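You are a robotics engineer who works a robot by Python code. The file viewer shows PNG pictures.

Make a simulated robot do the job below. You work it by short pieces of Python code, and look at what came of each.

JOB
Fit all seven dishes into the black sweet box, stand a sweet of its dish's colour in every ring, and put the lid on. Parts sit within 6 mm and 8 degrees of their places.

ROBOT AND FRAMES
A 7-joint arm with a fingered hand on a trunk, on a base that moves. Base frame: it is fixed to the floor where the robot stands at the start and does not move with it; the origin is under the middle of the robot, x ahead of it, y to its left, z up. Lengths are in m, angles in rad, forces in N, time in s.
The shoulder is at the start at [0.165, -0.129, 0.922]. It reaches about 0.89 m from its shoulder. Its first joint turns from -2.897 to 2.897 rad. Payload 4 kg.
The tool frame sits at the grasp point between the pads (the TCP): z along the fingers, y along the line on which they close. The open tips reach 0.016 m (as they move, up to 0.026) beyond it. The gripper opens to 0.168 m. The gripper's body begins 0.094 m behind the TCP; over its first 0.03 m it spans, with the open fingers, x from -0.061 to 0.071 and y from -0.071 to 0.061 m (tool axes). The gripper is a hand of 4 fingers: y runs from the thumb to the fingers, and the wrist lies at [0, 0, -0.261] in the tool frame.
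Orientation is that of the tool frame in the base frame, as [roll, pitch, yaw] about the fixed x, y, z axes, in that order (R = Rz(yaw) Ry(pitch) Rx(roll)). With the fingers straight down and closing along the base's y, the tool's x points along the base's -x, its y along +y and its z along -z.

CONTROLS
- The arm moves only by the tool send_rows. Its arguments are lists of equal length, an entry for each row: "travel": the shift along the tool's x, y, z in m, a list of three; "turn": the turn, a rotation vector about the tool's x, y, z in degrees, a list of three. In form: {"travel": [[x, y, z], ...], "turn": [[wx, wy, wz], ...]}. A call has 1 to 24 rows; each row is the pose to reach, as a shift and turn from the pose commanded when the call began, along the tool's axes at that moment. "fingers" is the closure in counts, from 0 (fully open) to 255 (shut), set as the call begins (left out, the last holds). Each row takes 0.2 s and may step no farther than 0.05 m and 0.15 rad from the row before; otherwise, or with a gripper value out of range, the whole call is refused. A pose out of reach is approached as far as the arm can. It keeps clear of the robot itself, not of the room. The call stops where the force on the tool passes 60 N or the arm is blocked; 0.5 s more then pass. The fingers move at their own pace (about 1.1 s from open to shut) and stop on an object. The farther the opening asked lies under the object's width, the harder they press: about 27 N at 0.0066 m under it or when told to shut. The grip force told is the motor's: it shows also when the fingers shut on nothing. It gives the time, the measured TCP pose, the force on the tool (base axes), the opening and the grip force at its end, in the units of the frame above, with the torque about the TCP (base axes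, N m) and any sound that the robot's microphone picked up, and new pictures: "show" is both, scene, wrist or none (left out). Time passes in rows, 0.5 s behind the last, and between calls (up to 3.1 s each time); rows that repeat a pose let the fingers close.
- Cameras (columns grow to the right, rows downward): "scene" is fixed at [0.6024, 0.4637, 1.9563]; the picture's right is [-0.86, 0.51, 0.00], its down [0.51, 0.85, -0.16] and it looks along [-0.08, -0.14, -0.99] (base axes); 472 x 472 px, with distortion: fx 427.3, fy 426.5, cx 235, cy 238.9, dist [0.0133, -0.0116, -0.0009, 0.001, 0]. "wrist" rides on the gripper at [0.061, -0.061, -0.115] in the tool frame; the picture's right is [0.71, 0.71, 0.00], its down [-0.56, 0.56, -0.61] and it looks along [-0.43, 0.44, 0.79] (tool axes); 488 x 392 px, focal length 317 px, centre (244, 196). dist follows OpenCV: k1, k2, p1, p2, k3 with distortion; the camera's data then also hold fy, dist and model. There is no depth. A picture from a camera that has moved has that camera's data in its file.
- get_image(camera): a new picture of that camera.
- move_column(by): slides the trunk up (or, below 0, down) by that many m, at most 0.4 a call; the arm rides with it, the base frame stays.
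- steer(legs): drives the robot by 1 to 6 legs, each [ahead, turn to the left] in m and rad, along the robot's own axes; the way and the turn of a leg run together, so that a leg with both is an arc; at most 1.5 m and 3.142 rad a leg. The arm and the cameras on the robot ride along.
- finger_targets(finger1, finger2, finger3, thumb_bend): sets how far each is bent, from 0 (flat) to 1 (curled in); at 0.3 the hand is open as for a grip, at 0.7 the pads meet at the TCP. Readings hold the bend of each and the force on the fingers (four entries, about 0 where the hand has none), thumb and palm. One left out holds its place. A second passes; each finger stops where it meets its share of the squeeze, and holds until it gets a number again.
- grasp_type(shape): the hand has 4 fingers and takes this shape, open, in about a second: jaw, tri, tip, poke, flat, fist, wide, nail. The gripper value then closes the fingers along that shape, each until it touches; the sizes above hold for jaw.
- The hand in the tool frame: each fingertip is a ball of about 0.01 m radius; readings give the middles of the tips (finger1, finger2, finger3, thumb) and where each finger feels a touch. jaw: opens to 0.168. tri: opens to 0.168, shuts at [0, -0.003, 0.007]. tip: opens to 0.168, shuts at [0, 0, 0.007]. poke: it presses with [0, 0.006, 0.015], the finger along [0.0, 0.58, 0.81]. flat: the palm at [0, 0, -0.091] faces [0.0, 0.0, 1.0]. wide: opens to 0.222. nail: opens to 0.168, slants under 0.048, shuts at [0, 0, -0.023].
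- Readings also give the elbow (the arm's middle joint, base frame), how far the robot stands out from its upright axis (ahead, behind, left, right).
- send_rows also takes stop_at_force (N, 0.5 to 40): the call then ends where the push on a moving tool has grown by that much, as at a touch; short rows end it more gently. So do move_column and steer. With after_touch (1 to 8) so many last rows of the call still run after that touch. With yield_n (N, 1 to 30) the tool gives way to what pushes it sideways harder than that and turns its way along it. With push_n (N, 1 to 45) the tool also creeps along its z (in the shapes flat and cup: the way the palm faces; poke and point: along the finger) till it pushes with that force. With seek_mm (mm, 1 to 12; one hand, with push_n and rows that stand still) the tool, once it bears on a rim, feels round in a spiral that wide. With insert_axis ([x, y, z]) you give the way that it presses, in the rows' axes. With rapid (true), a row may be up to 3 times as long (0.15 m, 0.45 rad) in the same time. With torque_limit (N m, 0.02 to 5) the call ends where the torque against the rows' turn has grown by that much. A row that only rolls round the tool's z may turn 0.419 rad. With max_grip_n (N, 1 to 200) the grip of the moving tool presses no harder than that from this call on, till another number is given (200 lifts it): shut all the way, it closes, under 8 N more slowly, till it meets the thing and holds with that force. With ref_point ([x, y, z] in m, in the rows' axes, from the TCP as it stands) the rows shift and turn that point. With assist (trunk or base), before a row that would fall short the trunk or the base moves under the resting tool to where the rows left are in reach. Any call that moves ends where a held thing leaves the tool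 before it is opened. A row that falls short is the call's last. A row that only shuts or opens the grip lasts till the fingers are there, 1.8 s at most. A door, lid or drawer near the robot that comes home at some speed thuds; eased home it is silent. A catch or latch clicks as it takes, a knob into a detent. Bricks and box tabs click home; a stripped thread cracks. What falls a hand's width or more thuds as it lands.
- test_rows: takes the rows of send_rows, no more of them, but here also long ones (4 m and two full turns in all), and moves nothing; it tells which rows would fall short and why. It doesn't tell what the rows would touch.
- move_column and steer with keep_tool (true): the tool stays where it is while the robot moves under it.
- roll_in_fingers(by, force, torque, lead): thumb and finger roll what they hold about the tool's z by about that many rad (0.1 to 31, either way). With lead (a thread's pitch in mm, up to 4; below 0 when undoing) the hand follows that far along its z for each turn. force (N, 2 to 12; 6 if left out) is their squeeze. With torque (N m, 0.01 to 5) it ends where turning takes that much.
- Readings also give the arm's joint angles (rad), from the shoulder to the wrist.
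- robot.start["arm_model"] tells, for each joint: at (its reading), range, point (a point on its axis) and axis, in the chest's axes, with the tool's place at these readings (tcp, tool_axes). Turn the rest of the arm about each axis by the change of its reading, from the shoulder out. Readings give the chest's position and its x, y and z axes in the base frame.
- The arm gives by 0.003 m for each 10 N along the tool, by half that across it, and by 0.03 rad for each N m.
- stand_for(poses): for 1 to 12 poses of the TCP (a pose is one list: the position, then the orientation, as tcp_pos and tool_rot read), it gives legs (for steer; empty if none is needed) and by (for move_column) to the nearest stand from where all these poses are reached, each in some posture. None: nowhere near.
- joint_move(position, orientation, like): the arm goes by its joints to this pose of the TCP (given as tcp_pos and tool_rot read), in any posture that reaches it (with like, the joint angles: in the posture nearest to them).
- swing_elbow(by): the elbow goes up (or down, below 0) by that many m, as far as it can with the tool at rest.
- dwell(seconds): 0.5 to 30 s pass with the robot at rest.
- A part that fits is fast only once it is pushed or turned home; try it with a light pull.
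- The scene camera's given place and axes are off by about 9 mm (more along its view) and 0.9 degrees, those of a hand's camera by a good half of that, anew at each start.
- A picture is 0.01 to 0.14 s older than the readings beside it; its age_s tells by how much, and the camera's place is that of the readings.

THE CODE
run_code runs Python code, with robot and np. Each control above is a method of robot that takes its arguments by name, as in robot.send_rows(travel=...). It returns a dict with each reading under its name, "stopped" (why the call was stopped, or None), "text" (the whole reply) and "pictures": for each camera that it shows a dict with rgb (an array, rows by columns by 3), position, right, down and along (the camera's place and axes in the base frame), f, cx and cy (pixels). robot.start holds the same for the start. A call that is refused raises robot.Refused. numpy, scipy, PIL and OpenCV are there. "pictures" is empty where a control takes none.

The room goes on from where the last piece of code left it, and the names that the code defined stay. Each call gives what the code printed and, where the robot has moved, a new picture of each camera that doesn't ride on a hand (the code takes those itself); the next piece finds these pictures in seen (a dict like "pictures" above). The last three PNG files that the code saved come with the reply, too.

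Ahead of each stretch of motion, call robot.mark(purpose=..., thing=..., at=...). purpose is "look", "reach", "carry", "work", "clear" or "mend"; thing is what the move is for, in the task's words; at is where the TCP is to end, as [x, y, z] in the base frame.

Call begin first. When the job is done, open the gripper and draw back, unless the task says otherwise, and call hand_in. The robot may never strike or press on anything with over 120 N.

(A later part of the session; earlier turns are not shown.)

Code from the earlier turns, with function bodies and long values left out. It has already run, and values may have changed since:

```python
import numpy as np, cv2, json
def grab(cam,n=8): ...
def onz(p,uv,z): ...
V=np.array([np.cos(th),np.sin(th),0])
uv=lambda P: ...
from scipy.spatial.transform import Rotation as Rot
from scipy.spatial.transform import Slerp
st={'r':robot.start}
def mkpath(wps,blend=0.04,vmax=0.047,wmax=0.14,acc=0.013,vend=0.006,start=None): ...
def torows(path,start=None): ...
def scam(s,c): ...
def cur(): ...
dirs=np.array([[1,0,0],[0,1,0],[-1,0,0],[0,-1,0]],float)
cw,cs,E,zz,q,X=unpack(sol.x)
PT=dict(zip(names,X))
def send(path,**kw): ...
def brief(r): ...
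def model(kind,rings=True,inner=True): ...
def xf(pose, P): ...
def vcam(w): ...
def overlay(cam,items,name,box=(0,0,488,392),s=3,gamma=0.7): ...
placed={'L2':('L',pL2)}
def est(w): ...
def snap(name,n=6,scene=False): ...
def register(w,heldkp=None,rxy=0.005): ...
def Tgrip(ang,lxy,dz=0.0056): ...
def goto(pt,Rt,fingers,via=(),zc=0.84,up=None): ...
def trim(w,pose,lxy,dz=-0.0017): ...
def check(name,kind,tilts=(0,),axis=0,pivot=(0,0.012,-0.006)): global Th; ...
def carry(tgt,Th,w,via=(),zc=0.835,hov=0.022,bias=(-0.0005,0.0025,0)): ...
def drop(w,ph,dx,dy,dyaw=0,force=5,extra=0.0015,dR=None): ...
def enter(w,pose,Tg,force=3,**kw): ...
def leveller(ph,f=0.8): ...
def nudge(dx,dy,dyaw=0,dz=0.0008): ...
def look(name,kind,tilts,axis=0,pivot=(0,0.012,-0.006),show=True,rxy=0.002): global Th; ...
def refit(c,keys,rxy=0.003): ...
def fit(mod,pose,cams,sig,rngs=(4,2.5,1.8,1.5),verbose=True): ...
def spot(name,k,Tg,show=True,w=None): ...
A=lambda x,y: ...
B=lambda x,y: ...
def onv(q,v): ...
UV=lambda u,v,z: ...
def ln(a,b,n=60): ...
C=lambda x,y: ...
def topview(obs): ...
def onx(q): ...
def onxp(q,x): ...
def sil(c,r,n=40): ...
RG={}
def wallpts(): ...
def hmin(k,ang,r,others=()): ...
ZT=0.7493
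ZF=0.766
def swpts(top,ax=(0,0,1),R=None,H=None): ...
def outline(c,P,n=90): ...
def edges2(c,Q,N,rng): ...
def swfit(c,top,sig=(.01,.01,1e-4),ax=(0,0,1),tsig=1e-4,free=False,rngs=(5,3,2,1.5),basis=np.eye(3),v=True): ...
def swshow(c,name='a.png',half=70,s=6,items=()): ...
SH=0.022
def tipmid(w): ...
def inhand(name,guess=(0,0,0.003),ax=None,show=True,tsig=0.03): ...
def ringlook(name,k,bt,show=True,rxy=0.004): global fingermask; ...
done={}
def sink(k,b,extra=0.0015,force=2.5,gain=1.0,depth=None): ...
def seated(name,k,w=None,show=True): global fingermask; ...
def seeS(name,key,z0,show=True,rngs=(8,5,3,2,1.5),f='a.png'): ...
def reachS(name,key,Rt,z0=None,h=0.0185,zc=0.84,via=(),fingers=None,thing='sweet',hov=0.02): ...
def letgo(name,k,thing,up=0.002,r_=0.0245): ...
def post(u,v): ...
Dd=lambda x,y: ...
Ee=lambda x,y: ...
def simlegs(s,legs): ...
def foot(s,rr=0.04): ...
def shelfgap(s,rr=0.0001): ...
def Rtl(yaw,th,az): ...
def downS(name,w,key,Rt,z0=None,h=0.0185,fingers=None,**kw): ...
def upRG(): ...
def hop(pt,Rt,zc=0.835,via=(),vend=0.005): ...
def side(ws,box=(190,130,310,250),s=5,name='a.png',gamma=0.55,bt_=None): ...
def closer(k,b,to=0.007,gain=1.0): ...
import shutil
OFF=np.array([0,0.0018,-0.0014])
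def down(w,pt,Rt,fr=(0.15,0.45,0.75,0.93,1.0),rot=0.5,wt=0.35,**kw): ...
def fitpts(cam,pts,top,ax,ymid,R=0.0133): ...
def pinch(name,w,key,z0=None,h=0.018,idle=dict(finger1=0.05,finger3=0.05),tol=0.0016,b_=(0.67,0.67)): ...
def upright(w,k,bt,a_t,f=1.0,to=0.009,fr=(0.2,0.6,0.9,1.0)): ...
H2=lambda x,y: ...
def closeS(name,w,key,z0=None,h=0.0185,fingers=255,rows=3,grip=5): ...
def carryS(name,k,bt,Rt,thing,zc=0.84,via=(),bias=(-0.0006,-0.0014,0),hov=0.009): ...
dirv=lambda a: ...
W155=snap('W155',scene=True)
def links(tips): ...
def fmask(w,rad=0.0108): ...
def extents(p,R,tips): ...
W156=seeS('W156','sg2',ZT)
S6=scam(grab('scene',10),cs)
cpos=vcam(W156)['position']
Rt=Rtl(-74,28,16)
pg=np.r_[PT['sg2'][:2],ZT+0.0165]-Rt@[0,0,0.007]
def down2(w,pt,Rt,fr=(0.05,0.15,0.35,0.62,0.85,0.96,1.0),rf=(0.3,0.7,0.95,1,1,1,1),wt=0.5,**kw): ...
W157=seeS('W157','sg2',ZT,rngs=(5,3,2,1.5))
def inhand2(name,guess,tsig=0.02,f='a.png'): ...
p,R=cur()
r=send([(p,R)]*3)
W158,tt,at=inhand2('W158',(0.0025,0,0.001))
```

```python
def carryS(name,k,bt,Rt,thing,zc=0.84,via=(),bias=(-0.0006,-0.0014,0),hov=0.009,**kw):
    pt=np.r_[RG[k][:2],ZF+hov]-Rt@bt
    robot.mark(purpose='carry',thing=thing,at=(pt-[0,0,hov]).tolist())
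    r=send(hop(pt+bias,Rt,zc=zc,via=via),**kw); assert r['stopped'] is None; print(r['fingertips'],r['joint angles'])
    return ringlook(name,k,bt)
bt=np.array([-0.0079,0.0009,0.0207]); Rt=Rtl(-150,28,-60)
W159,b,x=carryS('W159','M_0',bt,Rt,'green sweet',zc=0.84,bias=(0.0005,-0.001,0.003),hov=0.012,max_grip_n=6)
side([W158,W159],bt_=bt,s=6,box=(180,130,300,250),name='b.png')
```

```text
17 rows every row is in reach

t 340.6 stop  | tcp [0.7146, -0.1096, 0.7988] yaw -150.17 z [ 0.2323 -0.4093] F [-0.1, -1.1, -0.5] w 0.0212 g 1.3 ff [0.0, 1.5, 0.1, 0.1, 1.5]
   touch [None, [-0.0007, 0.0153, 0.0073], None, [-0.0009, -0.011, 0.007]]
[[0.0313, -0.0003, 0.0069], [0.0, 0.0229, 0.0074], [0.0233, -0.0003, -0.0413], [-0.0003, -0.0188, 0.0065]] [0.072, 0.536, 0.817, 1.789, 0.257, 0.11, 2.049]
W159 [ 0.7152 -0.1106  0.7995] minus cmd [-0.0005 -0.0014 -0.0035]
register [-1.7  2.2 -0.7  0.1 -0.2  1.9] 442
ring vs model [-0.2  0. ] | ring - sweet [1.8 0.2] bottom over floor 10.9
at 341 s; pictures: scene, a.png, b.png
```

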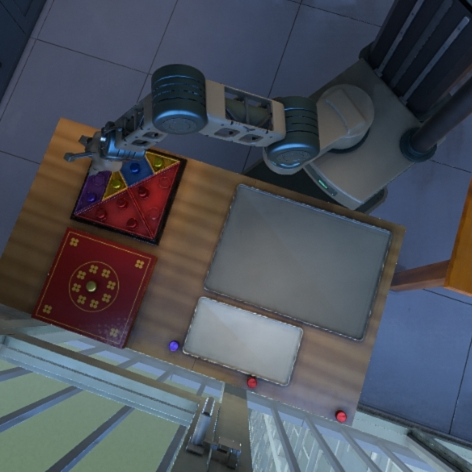

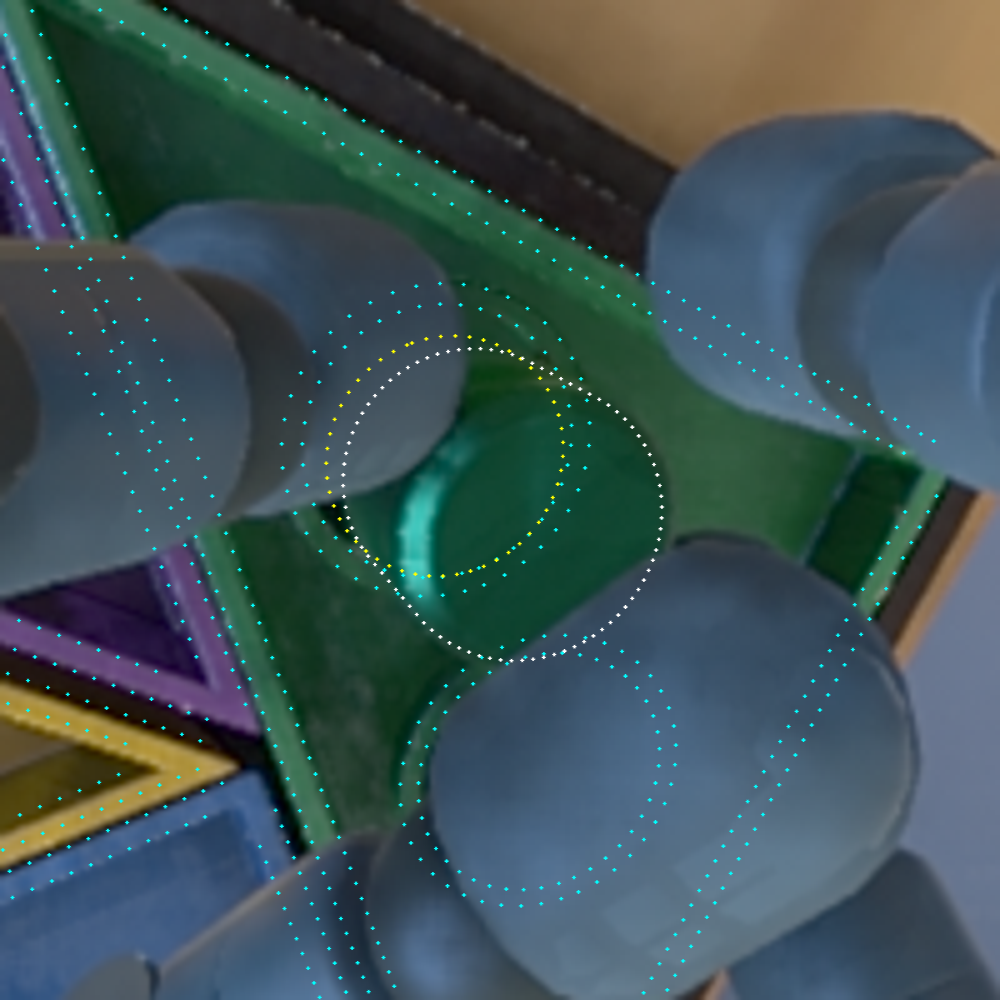

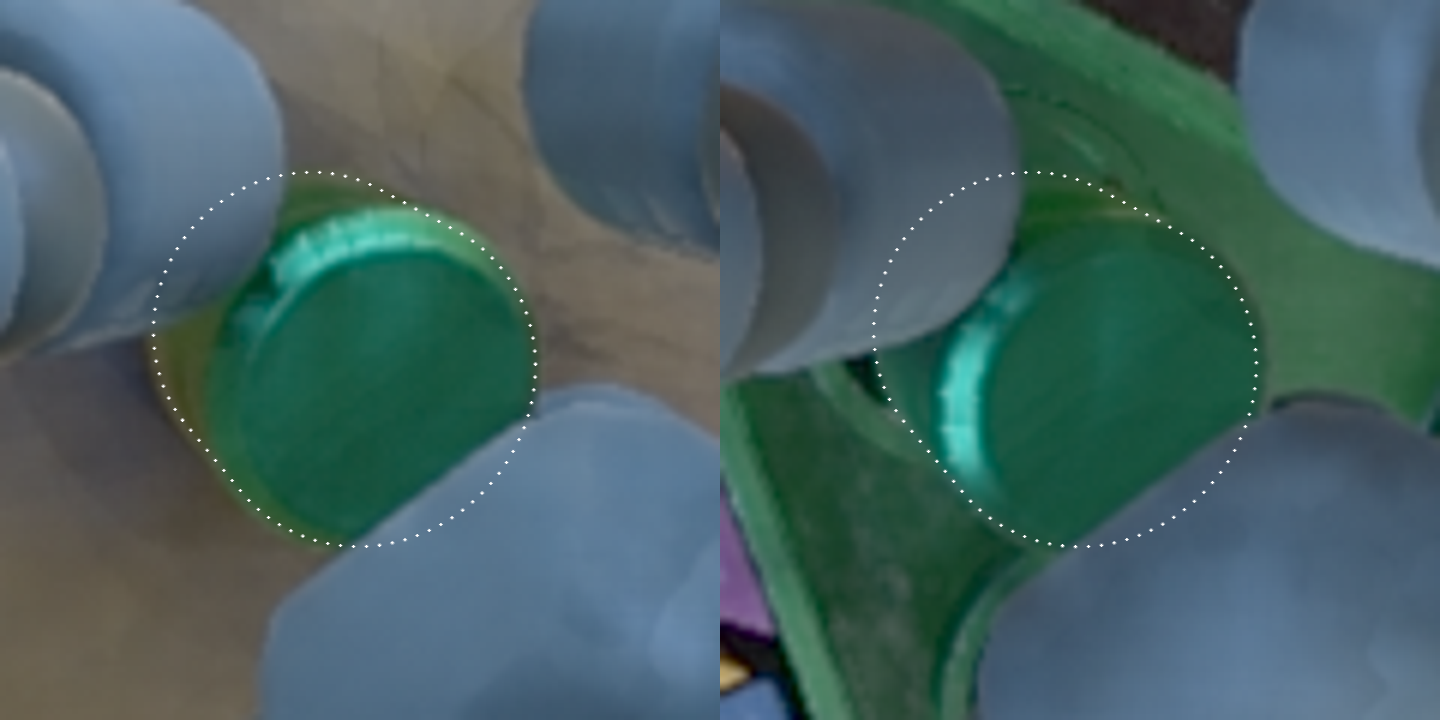

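```python
def obstacles(k):
    t=np.linspace(0,6.28,70); O={}
    W_=[]
    for kk,(kd,p_) in placed.items():
        P,_,tag=model(kd,rings=False); W_.append(xf(p_,P))
    O['wall']=np.concatenate(W_)
    O['ring']=np.concatenate([np.c_[RG[j][0]+0.017*np.cos(t),RG[j][1]+0.017*np.sin(t),0*t+0.771] for j in RG])
    O['sweet']=np.concatenate([np.c_[RG[j][0]+r_*np.cos(t),RG[j][1]+r_*np.sin(t),0*t+z] for j in done for r_,z in ((0.013,0.7875),(0.013,0.782),(0.013,0.777),(0.006,0.788))])
    return O
def clearance(k,Rt,bt,tips,drop=0.0,O=None):
    O=O or obstacles(k); p=np.r_[RG[k][:2],ZF+drop]-Rt@bt; out={}
    for nm,P in O.items():
        P=P[np.linalg.norm(P[:,:2]-RG[k][:2],axis=1)<0.15]; best=[]
        for i,(t,kn,base) in enumerate(links(np.array(tips))):
            a=p+Rt@(t+dirs[i]*0.0017*(t[2]>-0.02)); b_=p+Rt@kn; d=b_-a; s=np.clip((P-a)@d/(d@d),0,1); best.append(np.linalg.norm(P-a-np.outer(s,d),axis=1).min()-0.0098)
        out[nm]=(np.array(best)*1000).round(1).tolist()
    return out
bt=np.array([-0.0079,0.0016,0.0207]); O=obstacles('M_0')
for yaw in (-150,-145,-140,-135):
    for drop in (0,0.002,0.0035): print(yaw,drop,clearance('M_0',Rtl(yaw,28,yaw+90),bt,W159['tips'],drop,O))
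```

```text
-150 0 {'wall': [9.9, 15.8, 14.0, 2.2], 'ring': [19.5, 2.3, 32.9, 2.4], 'sweet': [41.8, -3.3, 25.3, 38.4]}
-150 0.002 {'wall': [11.9, 16.9, 16.0, 3.5], 'ring': [21.3, 4.0, 34.4, 4.3], 'sweet': [42.2, -2.1, 26.5, 38.5]}
-150 0.0035 {'wall': [13.3, 17.3, 17.5, 4.5], 'ring': [22.7, 5.4, 35.5, 5.7], 'sweet': [42.6, -1.3, 27.4, 38.4]}
-145 0 {'wall': [10.0, 14.6, 14.3, 0.9], 'ring': [19.5, 2.3, 30.6, 2.4], 'sweet': [43.1, -1.1, 22.7, 37.7]}
-145 0.002 {'wall': [11.9, 15.0, 16.3, 2.3], 'ring': [21.3, 4.0, 32.2, 4.3], 'sweet': [43.5, -0.1, 23.9, 37.7]}
-145 0.0035 {'wall': [13.4, 15.3, 17.7, 3.3], 'ring': [22.7, 5.4, 33.4, 5.7], 'sweet': [43.8, 0.7, 24.8, 37.7]}
-140 0 {'wall': [10.0, 12.6, 14.8, -0.3], 'ring': [19.5, 2.3, 28.5, 2.4], 'sweet': [44.2, 1.3, 19.9, 34.9]}
-140 0.002 {'wall': [12.0, 13.0, 16.8, 1.1], 'ring': [21.3, 4.1, 30.1, 4.3], 'sweet': [44.6, 2.2, 21.1, 36.0]}
-140 0.0035 {'wall': [13.4, 13.4, 18.2, 2.2], 'ring': [22.7, 5.4, 31.4, 5.7], 'sweet': [45.0, 2.9, 22.0, 36.8]}
-135 0 {'wall': [10.0, 10.7, 14.2, -1.3], 'ring': [19.5, 2.3, 26.5, 2.4], 'sweet': [45.3, 3.9, 17.1, 32.0]}
-135 0.002 {'wall': [11.9, 11.1, 16.2, 0.1], 'ring': [21.3, 4.1, 28.2, 4.3], 'sweet': [45.7, 4.7, 18.4, 33.3]}
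-135 0.0035 {'wall': [13.4, 11.5, 17.7, 1.2], 'ring': [22.7, 5.4, 29.5, 5.7], 'sweet': [46.0, 5.3, 19.3, 34.3]}
at 341 s; pictures: none, as the robot has not moved
```

```python
def closer2(w,k,bt,dyaw=0,to=0.008,gain=1.0,fr=(0.3,0.75,1.0)):
    pe,Re=est(w); p,R=cur(); b=pe+Re@bt; bc=p+R@bt; d=np.r_[(RG[k][:2]-b[:2])*gain,-(b[2]-ZF-to)]; print('shift',(d*1000).round(1))
    path=[]
    for s in fr:
        Rf=Rot.from_rotvec([0,0,np.radians(dyaw)*s]).as_matrix()@R; path.append((bc+d*s-Rf@bt,Rf))
    return send(path)
r=closer2(W159,'M_0',bt,dyaw=13,to=0.0085,gain=0.8)
W160,b,x=ringlook('W160','M_0',bt); shutil.copy('a.png','b.png')
if np.linalg.norm(RG['M_0'][:2]-b[:2])<0.0025 and b[2]-ZF>0.0055:
    r=sink('M_0',b,gain=0.85,extra=-0.0005,force=2.0)
    W161,b,x=ringlook('W161','M_0',bt); print(st['r']['fingertips'],st['r']['bend'])
```

```text
shift [ 1.9  0.4 -2.4]
t 341.6 stop  | tcp [0.7158, -0.1096, 0.7979] yaw -136.97 z [ 0.3184 -0.3429] F [-1.3, 0.1, 0.0] w 0.0212 g 1.6 ff [0.0, 1.6, 0.0, 0.1, 1.6]
   touch [None, [-0.001, 0.0154, 0.007], None, [0.0, -0.0107, 0.0071]]
W160 [ 0.717  -0.11    0.7977] minus cmd [ 0.0001 -0.0011 -0.0029]
register [-1.6  2.9 -0.6  0.2 -0.3  1.9] 409
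ring vs model [0.2 0.4] | ring - sweet [-0.2 -0.9] bottom over floor 9.2
t 342.9 stop  | tcp [0.7161, -0.109, 0.7894] yaw -136.97 z [ 0.3197 -0.3418] F [-0.3, 0.2, -0.4] w 0.0212 g 1.5 ff [0.1, 1.6, 0.1, 0.0, 1.6]
   touch [None, [-0.0018, 0.0145, 0.0073], None, [0.0, -0.0112, 0.0068]]
W161 [ 0.7172 -0.1098  0.7888] minus cmd [ 0.0005 -0.0002 -0.0032]
register [-1.7  2.6 -0.8  0.1 -0.4  1.6] 412
ring vs model [0.3 0.5] | ring - sweet [-0.4 -0.7] bottom over floor 0.0
[[0.0313, -0.0003, 0.0069], [0.0, 0.0229, 0.0074], [0.0233, -0.0003, -0.0413], [-0.0003, -0.0188, 0.0065]] [0.6, 0.63, 0.95, 0.65]
at 343 s; pictures: scene, b.png, a.png
```

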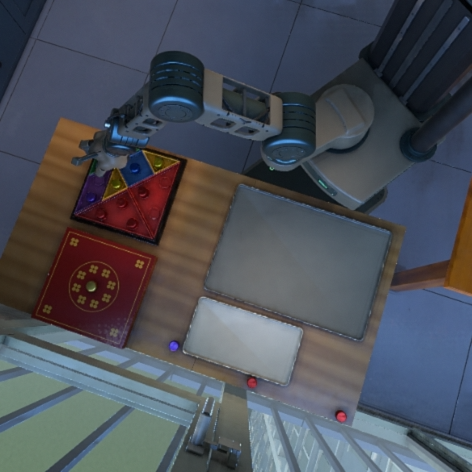

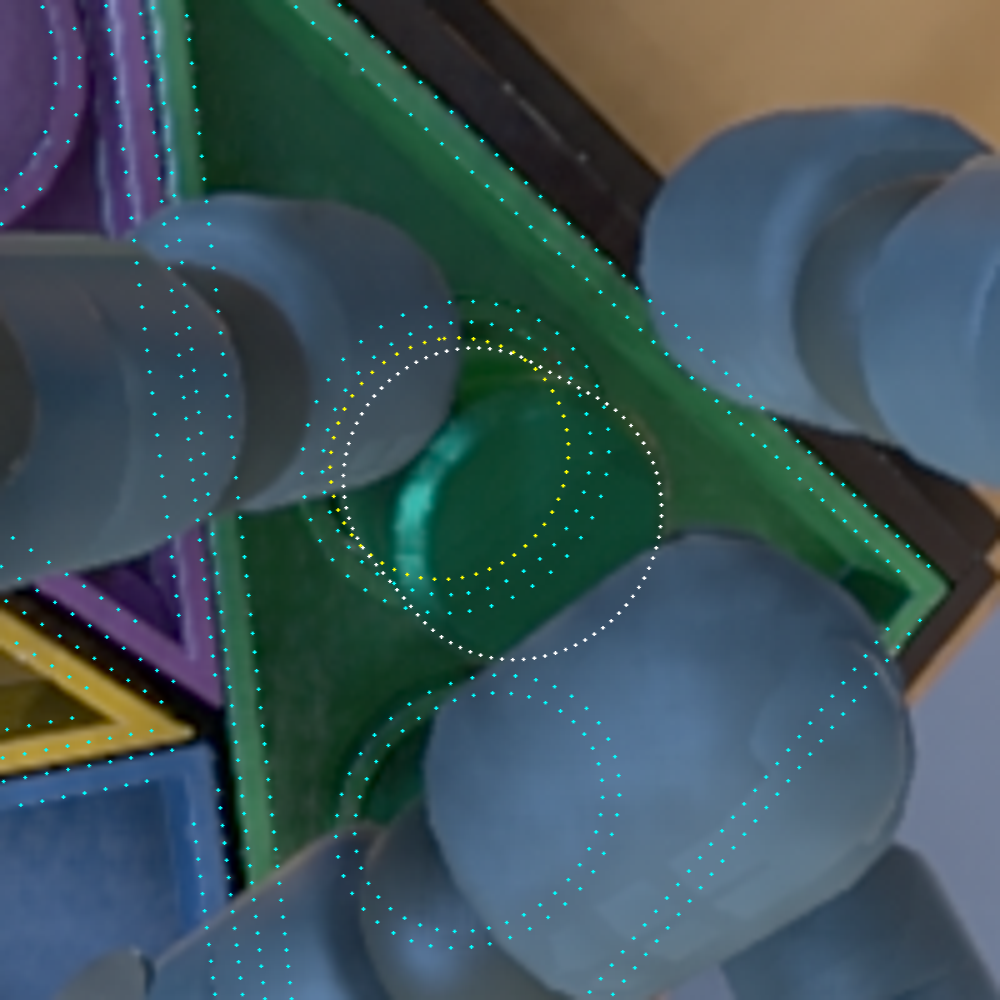

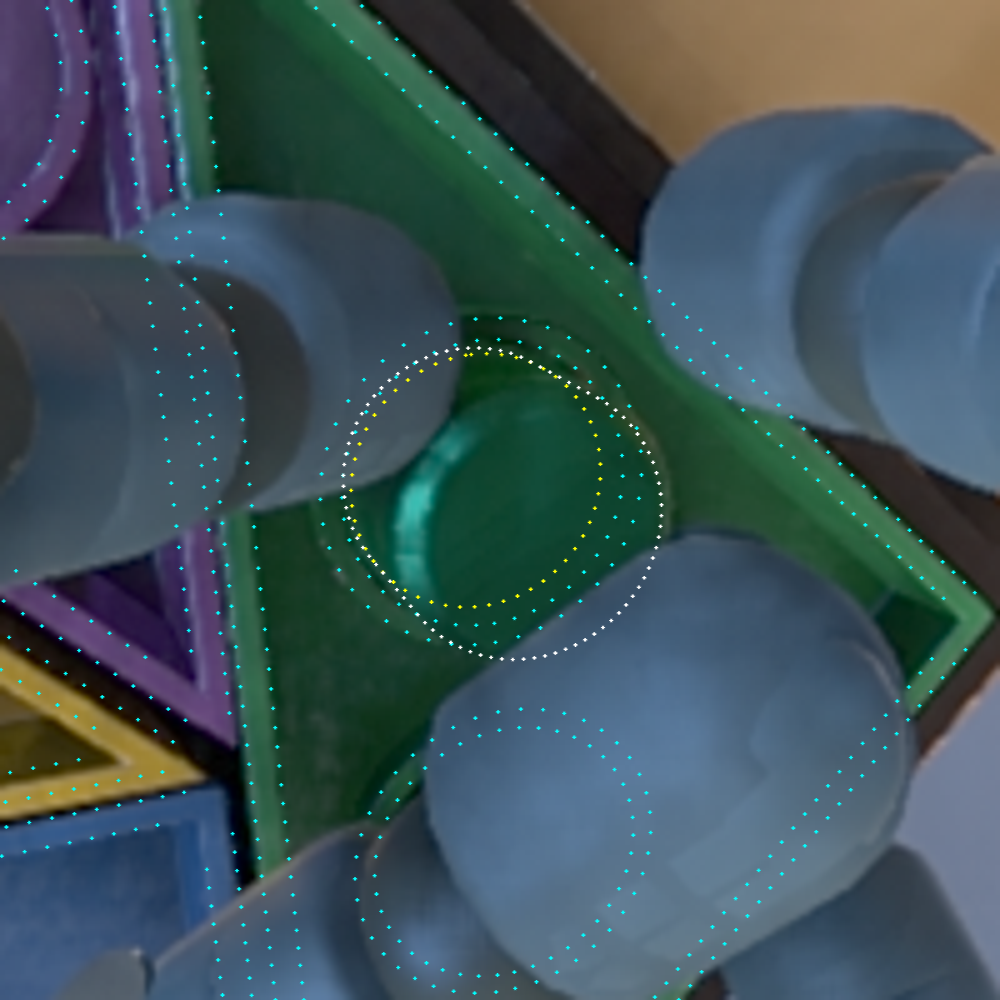

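```python
def letgo2(name,k,thing,b2=0.624,b4=0.637,up=(0.006,0.018,0.032)):
    p,R=cur(); robot.mark(purpose='clear',thing=thing,at=(p+[0,0,up[-1]]).tolist())
    r=robot.finger_targets(finger2=b2,thumb_bend=b4); st['r']=r; brief(r); print(r['fingertips'])
    assert r['fingertips'][1][1]-r['fingertips'][3][1]>0.0455
    send([(p+[0,0,d],R) for d in up]); w=seated(name,k); done[k]=RG[k]; return w
W162=letgo2('W162','M_0','green sweet')
overlay(vcam(W162),[],'b.png',s=2,gamma=0.55)
```

```text
t 344.2 stop  | tcp [0.7158, -0.1089, 0.7899] yaw -137.11 z [ 0.3205 -0.3458] F [0.5, -1.1, 2.4] w 0.0244 g 0.8 ff [0.0, 0.0, 0.0, 0.0, 2.4]
   mean force [-0.16, -0.55, 0.51]
   touch [None, None, None, [-0.0076, -0.0299, 0.009]]
[[0.0313, -0.0003, 0.0069], [0.0, 0.0254, 0.0079], [0.0233, -0.0003, -0.0413], [-0.0004, -0.0248, 0.0068]]
t 345.3 stop  | tcp [0.7157, -0.1084, 0.8194] yaw -137.02 z [ 0.3212 -0.344 ] F [-0.2, -0.6, 0.0] w 0.0239 g 0.0 ff [0.1, 0.0, 0.0, 0.1, 0.1]
W162 [ 0.7174 -0.1095  0.8206] minus cmd [ 0.0006  0.0001 -0.0034]
register [-1.8  1.1 -0.1  0.1  0.2  2. ] 398
sweet [ 0.7162 -0.1106  0.7878] shift [ 0.4  0.4 -0.2] tilt [-0. -0.] R,H  n 53 med 0.34
at 345 s; pictures: scene, a.png, b.png
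```

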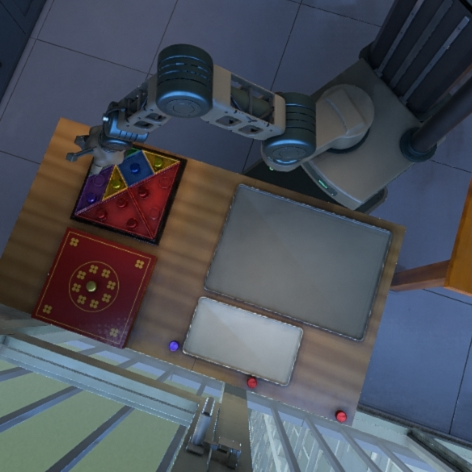

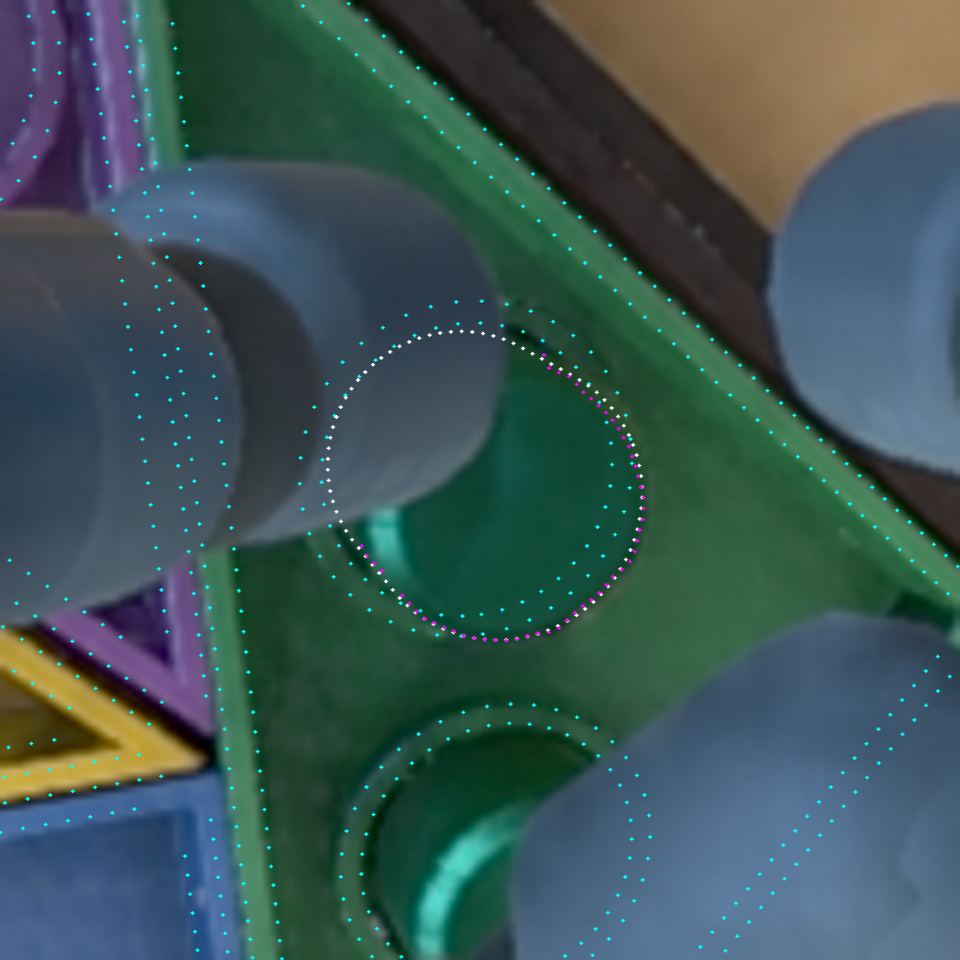

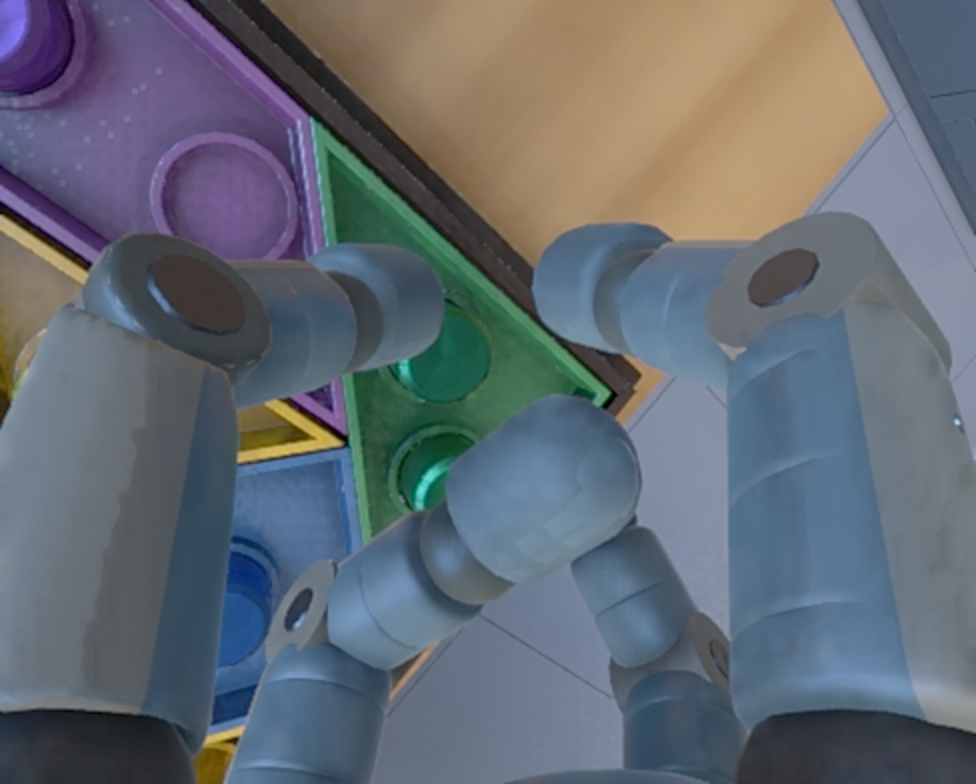

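```python
c=vcam(W155)
for q in ((430,2),(400,200),(372,385)): print('tray edge',uv(onz(c,H2(*q),0.762)).round(4))
c=vcam(W157); c['mask']=fmask(W157); t_,_=swfit(c,np.r_[PT['sp1'][:2]+[0.0024,0.0005],ZT+SH]); print(uv(t_),uv(PT['sp1'])); PT['sp1']=np.r_[PT['sp1'][:2]+[0.0022,0.0005],ZT+SH]
c=vcam(W156); print('tray far edge',[uv(onz(c,H2(*q),0.762)).round(4) for q in ((2,248),(55,255))])
O=obstacles('P_1'); tp_=W159['tips']
for th in (24,28):
  for yaw in (-180,-174,-168,-162):
    bt_=np.array([0,0.0012,0.007])+Rtl(yaw,th,yaw+90).T@[0,0,-0.0165]
    print(th,yaw,clearance('P_1',Rtl(yaw,th,yaw+90),bt_,tp_,0,O))
Rt=Rtl(-80,26,10); pg=np.r_[PT['sp1'][:2],ZT+0.0165]-Rt@[0,0,0.007]; extents(pg,Rt,W156['tips']); print([uv(pg+Rt@t).round(3) for t in W156['tips']])
```

```text
tray edge [-0.162  0.89 ]
tray edge [-0.163  0.833]
tray edge [-0.164  0.768]
sweet [0.8051 0.4534 0.7713] shift [ 0.7 -0.6 -0. ] tilt [ 0. -0.] R,H  n 12 med 0.05
[-0.186  0.905] [-0.184  0.903]
tray far edge [array([-0.135,  0.916]), array([-0.145,  0.916])]
24 -180 {'wall': [8.4, 1.0, 18.3, 3.2], 'ring': [18.5, 3.1, 32.5, 2.9], 'sweet': [28.2, 13.8, 23.5, 11.4]}
24 -174 {'wall': [8.1, 2.6, 18.6, 4.9], 'ring': [18.5, 3.1, 29.9, 3.0], 'sweet': [31.2, 17.2, 19.4, 8.7]}
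24 -168 {'wall': [8.1, 3.7, 19.3, 6.8], 'ring': [18.5, 3.0, 27.8, 3.0], 'sweet': [34.3, 20.7, 15.6, 6.4]}
24 -162 {'wall': [8.1, 1.5, 20.1, 8.7], 'ring': [18.5, 3.0, 26.3, 2.9], 'sweet': [37.4, 22.5, 12.4, 4.7]}
28 -180 {'wall': [10.3, 0.8, 14.8, 3.3], 'ring': [19.9, 3.1, 29.8, 2.9], 'sweet': [29.1, 12.6, 21.9, 10.1]}
28 -174 {'wall': [10.3, 2.3, 15.4, 4.9], 'ring': [19.9, 3.1, 26.9, 2.9], 'sweet': [31.9, 16.0, 17.4, 7.5]}
28 -168 {'wall': [10.2, 3.7, 16.3, 6.8], 'ring': [19.9, 3.1, 24.6, 2.9], 'sweet': [34.9, 19.6, 13.2, 5.4]}
28 -162 {'wall': [10.3, 1.5, 17.3, 8.7], 'ring': [19.9, 3.1, 22.9, 2.9], 'sweet': [37.8, 22.9, 9.5, 3.9]}
max v 0.962 (part 36) low z per finger tip/knuckle [[0.768, 0.827], [0.754, 0.798], [0.808, 0.776], [0.753, 0.798]]
[array([-0.199,  0.929]), array([-0.209,  0.89 ]), array([-0.185,  0.905]), array([-0.161,  0.92 ])]
at 345 s; pictures: none, as the robot has not moved
```

```python
cs_=[uv(onz(S6,(110+x/9,310+y/9),0.762)).round(3) for x,y in ((652,350),(656,378),(675,395),(720,410))]; print(cs_,uv(onz(S6,(110+597/9,310+327/9),0.771)))
Rt=Rtl(-94,30,-4); pg=np.r_[PT['sp1'][:2],ZT+0.0165]-Rt@[0,0,0.007]; extents(pg,Rt,W162['tips']); print([uv(pg+Rt@t).round(3) for t in W162['tips']])
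def reachT(name,key,Rt,thing,zc=0.845,hov=0.027,back=0.06,h=0.0165,via=(),**kw):
    pg=np.r_[PT[key][:2],ZT+h]-Rt@[0,0,0.007]; robot.mark(purpose='reach',thing=thing,at=pg.tolist())
    p,R=cur(); e=pg+[0,0,hov]-OFF-np.r_[V[:2],0]*0.002; a=np.r_[e[:2]-V[:2]*back,max(zc-0.01,e[2]+0.02)]
    pts=[np.r_[p[:2]+(a-p)[:2]*0.08,zc]]+[np.r_[v_,zc] for v_ in via]+[a]; rv=Rot.from_matrix(Rt@R.T).as_rotvec()
    L=np.cumsum([np.linalg.norm(y-x) for x,y in zip([p]+pts,pts)])
    wps=[(q_,Rot.from_rotvec(rv*l/L[-1]).as_matrix()@R) for q_,l in zip(pts,L)]+[(e,Rt)]
    for acc,vm,ve in ((0.011,0.048,0.005),(0.015,0.0495,0.006),(0.02,0.0498,0.008)):
        path=mkpath(wps,blend=[0.02]+[0.1]*len(via)+[0.035],acc=acc,vmax=vm,vend=ve)
        if len(path)<=24: break
    vm=[]
    for q_,R_ in path:
        P=np.array([x for l in links(np.array(st['r']['fingertips'])) for x in l]+[[0.061,-0.061,-0.115]]); vm.append((((q_+P@R_.T)[:,:2]@V[:2])+np.r_[[0.012]*12,0.022]).max())
    t=robot.test_rows(**torows(path))['text']; print(len(path),t[:22],'max v on the way %.3f'%max(vm)); assert t.startswith('every') and max(vm)<0.9675
    r=send(path,**kw); print(r['joint angles']); return seeS(name,key,ZT)
W163=reachT('W163','sp1',Rt,'purple sweet'); overlay(vcam(W163),[],'b.png',s=2,gamma=0.6)
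```

```text
[array([-0.16 ,  0.904]), array([-0.156,  0.911]), array([-0.149,  0.914]), array([-0.135,  0.914])] [-0.177  0.902]
max v 0.967 (part 36) low z per finger tip/knuckle [[0.77, 0.829], [0.755, 0.796], [0.808, 0.772], [0.754, 0.795]]
[array([-0.204,  0.924]), array([-0.203,  0.886]), array([-0.182,  0.902]), array([-0.169,  0.922])]
17 every row is in reach
 max v on the way 0.961
t 349.1 stop  | tcp [0.7975, 0.4505, 0.7995] yaw -94.11 z [ 0.4966 -0.0337] F [-0.9, -0.3, -0.3] w 0.0239 g 0.0 ff [0.0, 0.1, 0.0, 0.0, 0.1]
[-0.545, 0.204, 0.899, 1.632, 0.255, 0.147, 2.004]
W163 [0.7993 0.4507 0.8003] minus cmd [ 0.0001 -0.0004 -0.    ]
sweet [0.8046 0.4519 0.7713] shift [ 0.4 -2.1  0. ] tilt [0. 0.] R,H  n 54 med 0.13
in tool [-0.0099 -0.0014  0.0277]
at 349 s; pictures: scene, a.png, b.png
```

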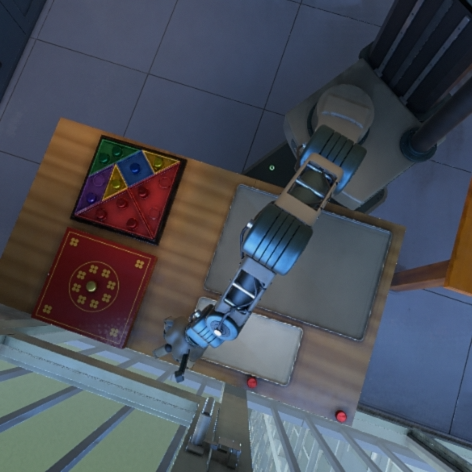

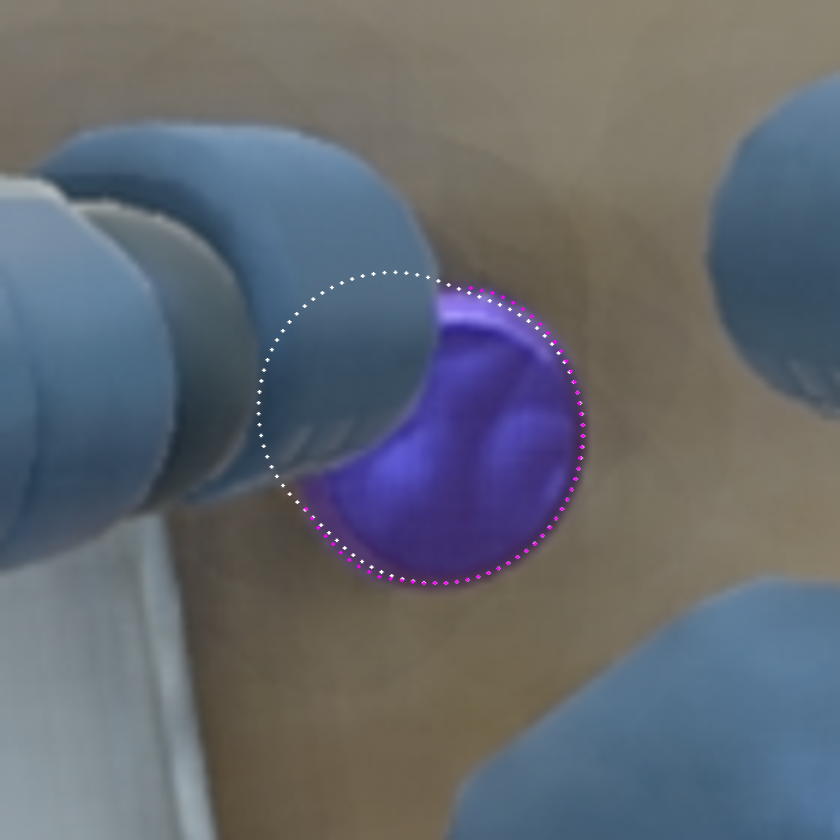

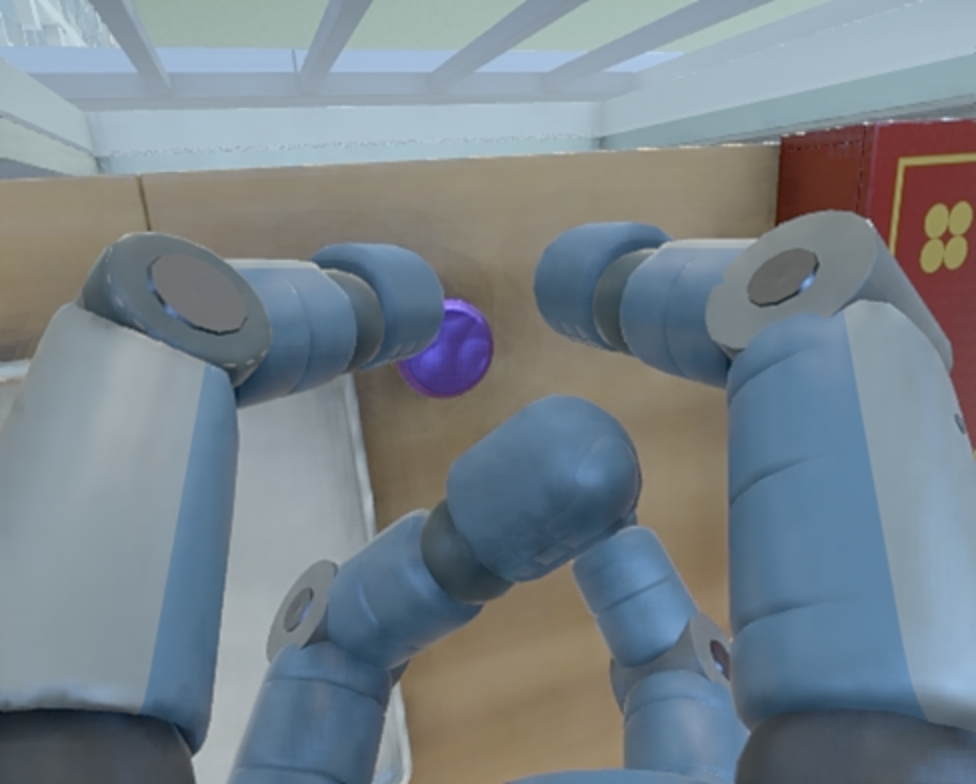

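```python
def gripT(n1,n2,w,key,Rt,h=0.0168,z0=None):
    pg=np.r_[PT[key][:2],ZT+h]-Rt@[0,0,0.007]
    r=down2(w,pg,Rt,fr=(0.08,0.3,0.6,0.85,0.96,1.0),rf=(0.5,1,1,1,1,1),stop_at_force=2.5,max_grip_n=5.5)
    w1=seeS(n1,key,ZT,rngs=(4,2.5,1.5,1.5),f='b.png'); off=(np.r_[PT[key][:2],ZT+h]-w1['tp'])@w1['tR']-[0,0,0.007]; print('sweet - pinch (tool)',off.round(4),'world',(w1['tR']@off).round(4))
    assert r['stopped'] is None and max(r['finger forces'])<0.6
    dw=w1['tR']@off
    if np.linalg.norm(dw[:2])>0.0022 or abs(dw[2])>0.002:
        p,R=cur(); send([(p+dw*0.9,R)])
    r=robot.finger_targets(finger2=0.68,thumb_bend=0.657); st['r']=r
    p,R=cur(); r=send([(p,R)]*2); print(r['fingertips'],r['bend'])
    return inhand2(n2,(PT[key]-w1['tp'])@w1['tR'])
W165,tt,at=gripT('W164','W165',W163,'sp1',Rt)
```

```text
t 350.9 stop  | tcp [0.8009, 0.4516, 0.7718] yaw -94.11 z [ 0.4966 -0.0337] F [0.3, 0.3, 0.0] w 0.0239 g 0.1 ff [0.1, 0.0, 0.0, 0.0, 0.0]
W164 [0.8025 0.4515 0.7716] minus cmd [ 0.0014  0.0001 -0.0012]
sweet [0.8055 0.4534 0.7713] shift [0.9 1.5 0. ] tilt [-0.  0.] R,H  n 62 med 0.40
in tool [ 0.0023 -0.0021  0.0017]
sweet - pinch (tool) [-0.0003 -0.0021 -0.0008] world [-0.0005  0.0021  0.0005]
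t 352.7 stop  | tcp [0.8009, 0.4519, 0.7717] yaw -94.11 z [ 0.4966 -0.0337] F [0.4, 0.7, 1.2] w 0.0215 g 1.1 ff [0.1, 1.2, 0.0, 0.1, 1.4]
   mean force [-0.02, -0.11, 0.69]
   touch [None, [-0.0012, 0.0149, 0.0063], None, [-0.0014, -0.0123, 0.0073]]
[[0.0313, -0.0003, 0.0069], [0.0003, 0.0228, 0.0082], [0.0233, -0.0003, -0.0413], [-0.0006, -0.0202, 0.0067]] [0.6, 0.63, 0.95, 0.65]
W165 [0.8026 0.4518 0.7716] minus cmd [ 0.0014  0.0004 -0.0013]
sweet [0.8054 0.4502 0.7708] shift [-0.1  0.1  0.4] tilt [-0.4 -0.6] R,H  n 44 med 0.26
top in tool [0.0022 0.0014 0.0021] bottom [-0.0089  0.0016  0.0211] tips [[0.0003, 0.0228, 0.0082], [-0.0006, -0.0202, 0.0067]]
at 353 s; pictures: scene, b.png, a.png
```

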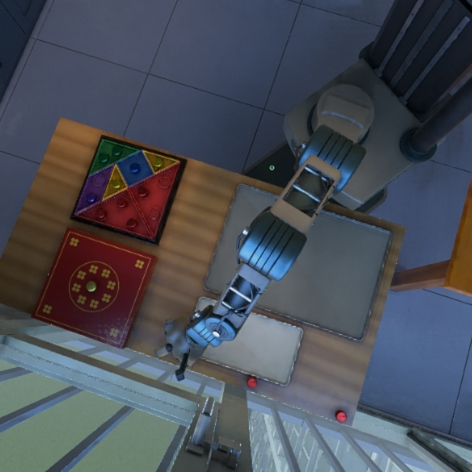

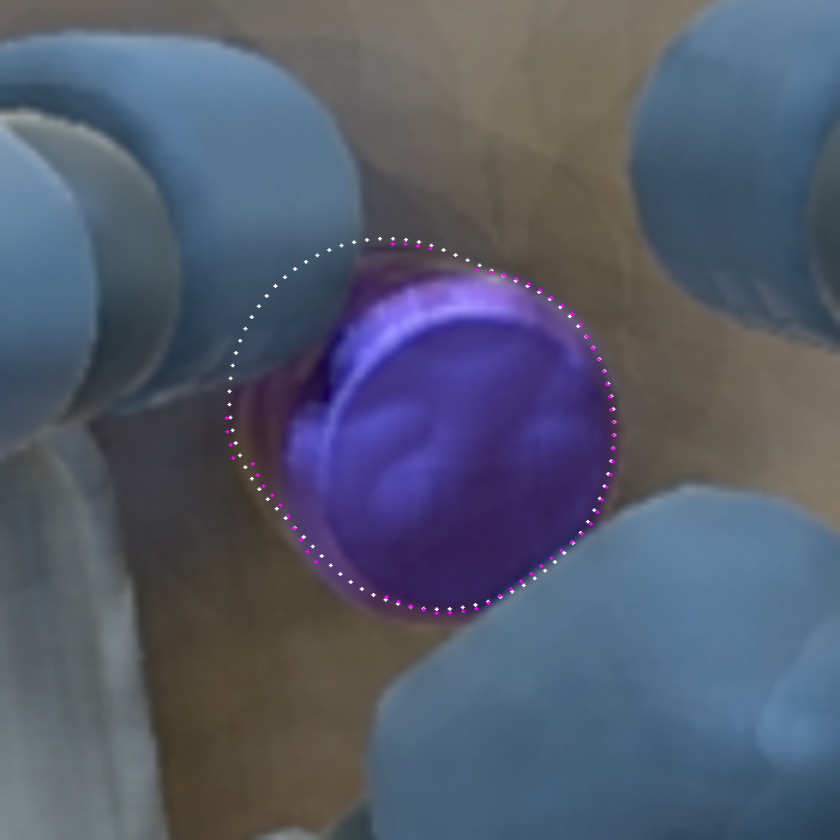

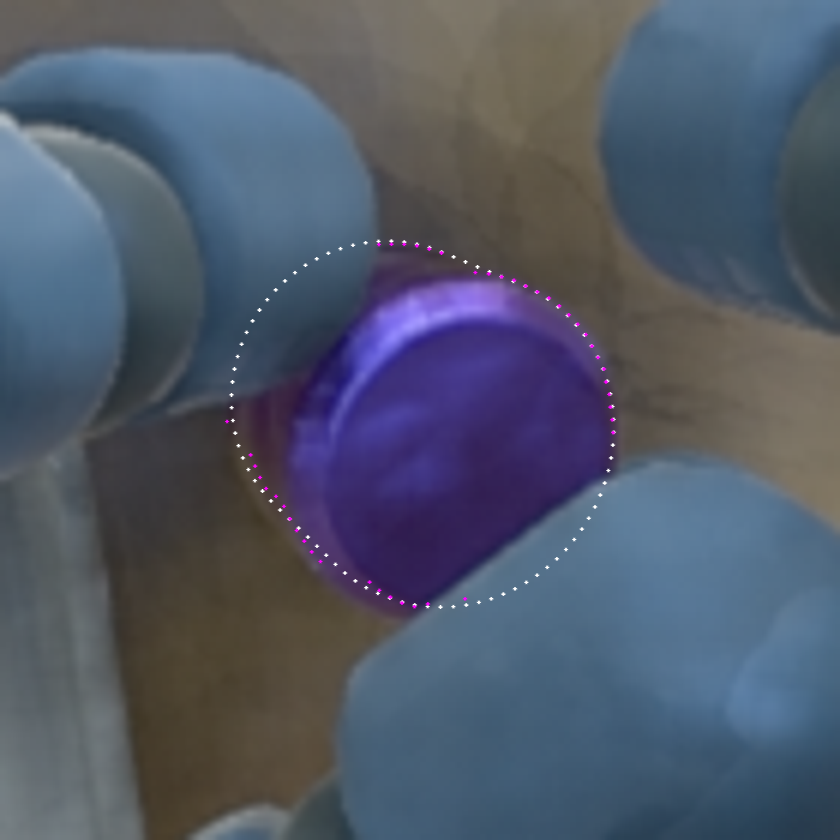

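```python
bt=np.array([-0.0093,0.0018,0.021]); Rt=Rtl(-169,30,-79)
W166,b,x=carryS('W166','P_1',bt,Rt,'purple sweet',zc=0.84,bias=(0.0015,-0.001,0.003),hov=0.011,max_grip_n=6,via=[(0.765,0.33)])
side([W165,W166],bt_=bt,s=6,box=(180,130,300,250),name='b.png')
```

```text
17 rows every row is in reach

t 356.5 stop  | tcp [0.763, -0.06, 0.7993] yaw -168.91 z [ 0.0973 -0.4899] F [0.1, -0.5, -0.1] w 0.022 g 0.8 ff [0.1, 1.0, 0.0, 0.0, 1.1]
   touch [None, [-0.001, 0.0142, 0.0059], None, [-0.001, -0.0118, 0.007]]
[[0.0313, -0.0003, 0.0069], [0.0003, 0.0228, 0.0082], [0.0233, -0.0003, -0.0413], [-0.0006, -0.0202, 0.0067]] [-0.089, 0.48, 1.012, 1.414, 0.508, 0.408, 2.396]
W166 [ 0.7638 -0.061   0.7997] minus cmd [-0.      0.0001 -0.0032]
register [-1.9  0.9  0.1 -0.   0.7 -1.4] 413
ring vs model [0.1 0.4] | ring - sweet [ 0.4 -0. ] bottom over floor 10.9
at 357 s; pictures: scene, a.png, b.png
```

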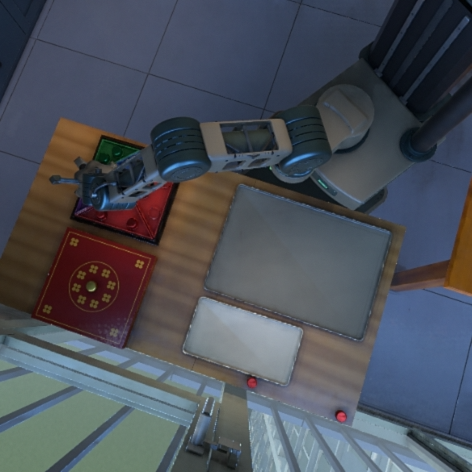

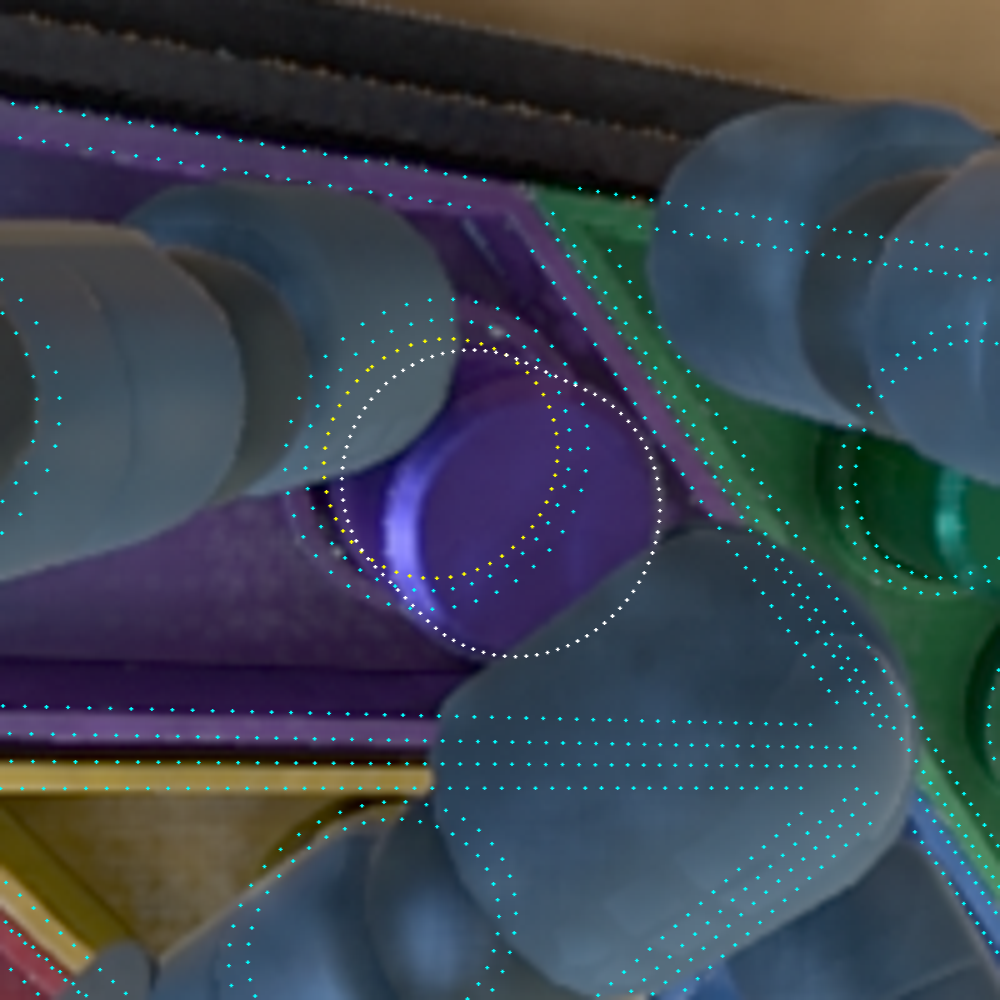

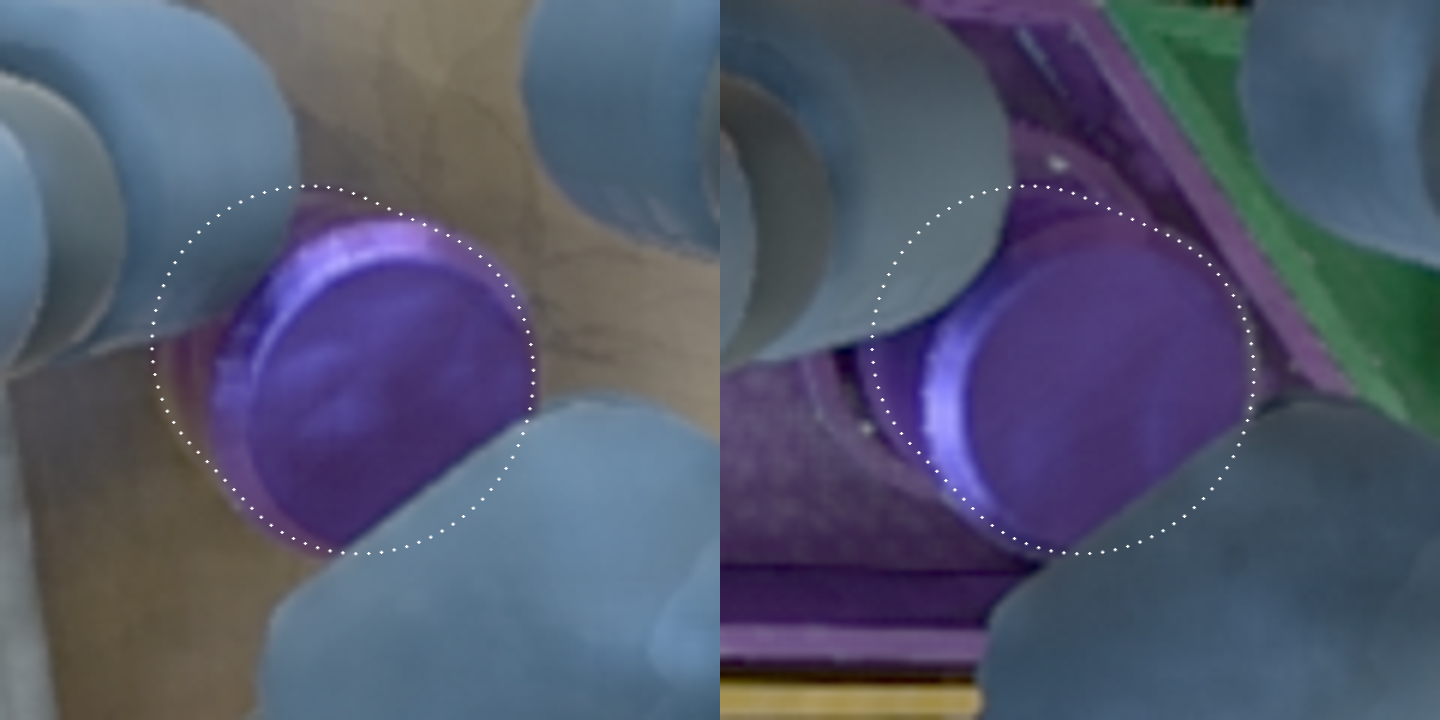

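```python
bt=np.array([-0.0096,0.0013,0.0208]); pe,Re=est(W166); b=pe+Re@bt; print((RG['P_1']-b)[:2]*1000)
r=sink('P_1',b,gain=0.7,extra=0.0003,force=2.0)
W167,b,x=ringlook('W167','P_1',bt); shutil.copy('a.png','b.png')
side([W166,W167],bt_=bt,s=6,box=(180,130,300,250),name='c.png')
```

```text
[-0.0314 -0.4814]
t 358.1 stop  | tcp [0.7621, -0.0619, 0.7885] yaw -168.82 z [ 0.0973 -0.4899] F [0.4, 0.5, 0.6] w 0.022 g 0.9 ff [0.1, 1.0, 0.0, 0.1, 1.1]
   touch [None, [-0.0008, 0.015, 0.0059], None, [-0.0009, -0.0123, 0.0069]]
W167 [ 0.7631 -0.0626  0.7886] minus cmd [-0.0007 -0.0012 -0.003 ]
register [-1.6  2.3  0.7 -0.   0.5 -1. ] 357
ring vs model [-0.2  0.3] | ring - sweet [ 0.4 -0.2] bottom over floor 0.4
at 358 s; pictures: scene, a.png, b.png, c.png
```

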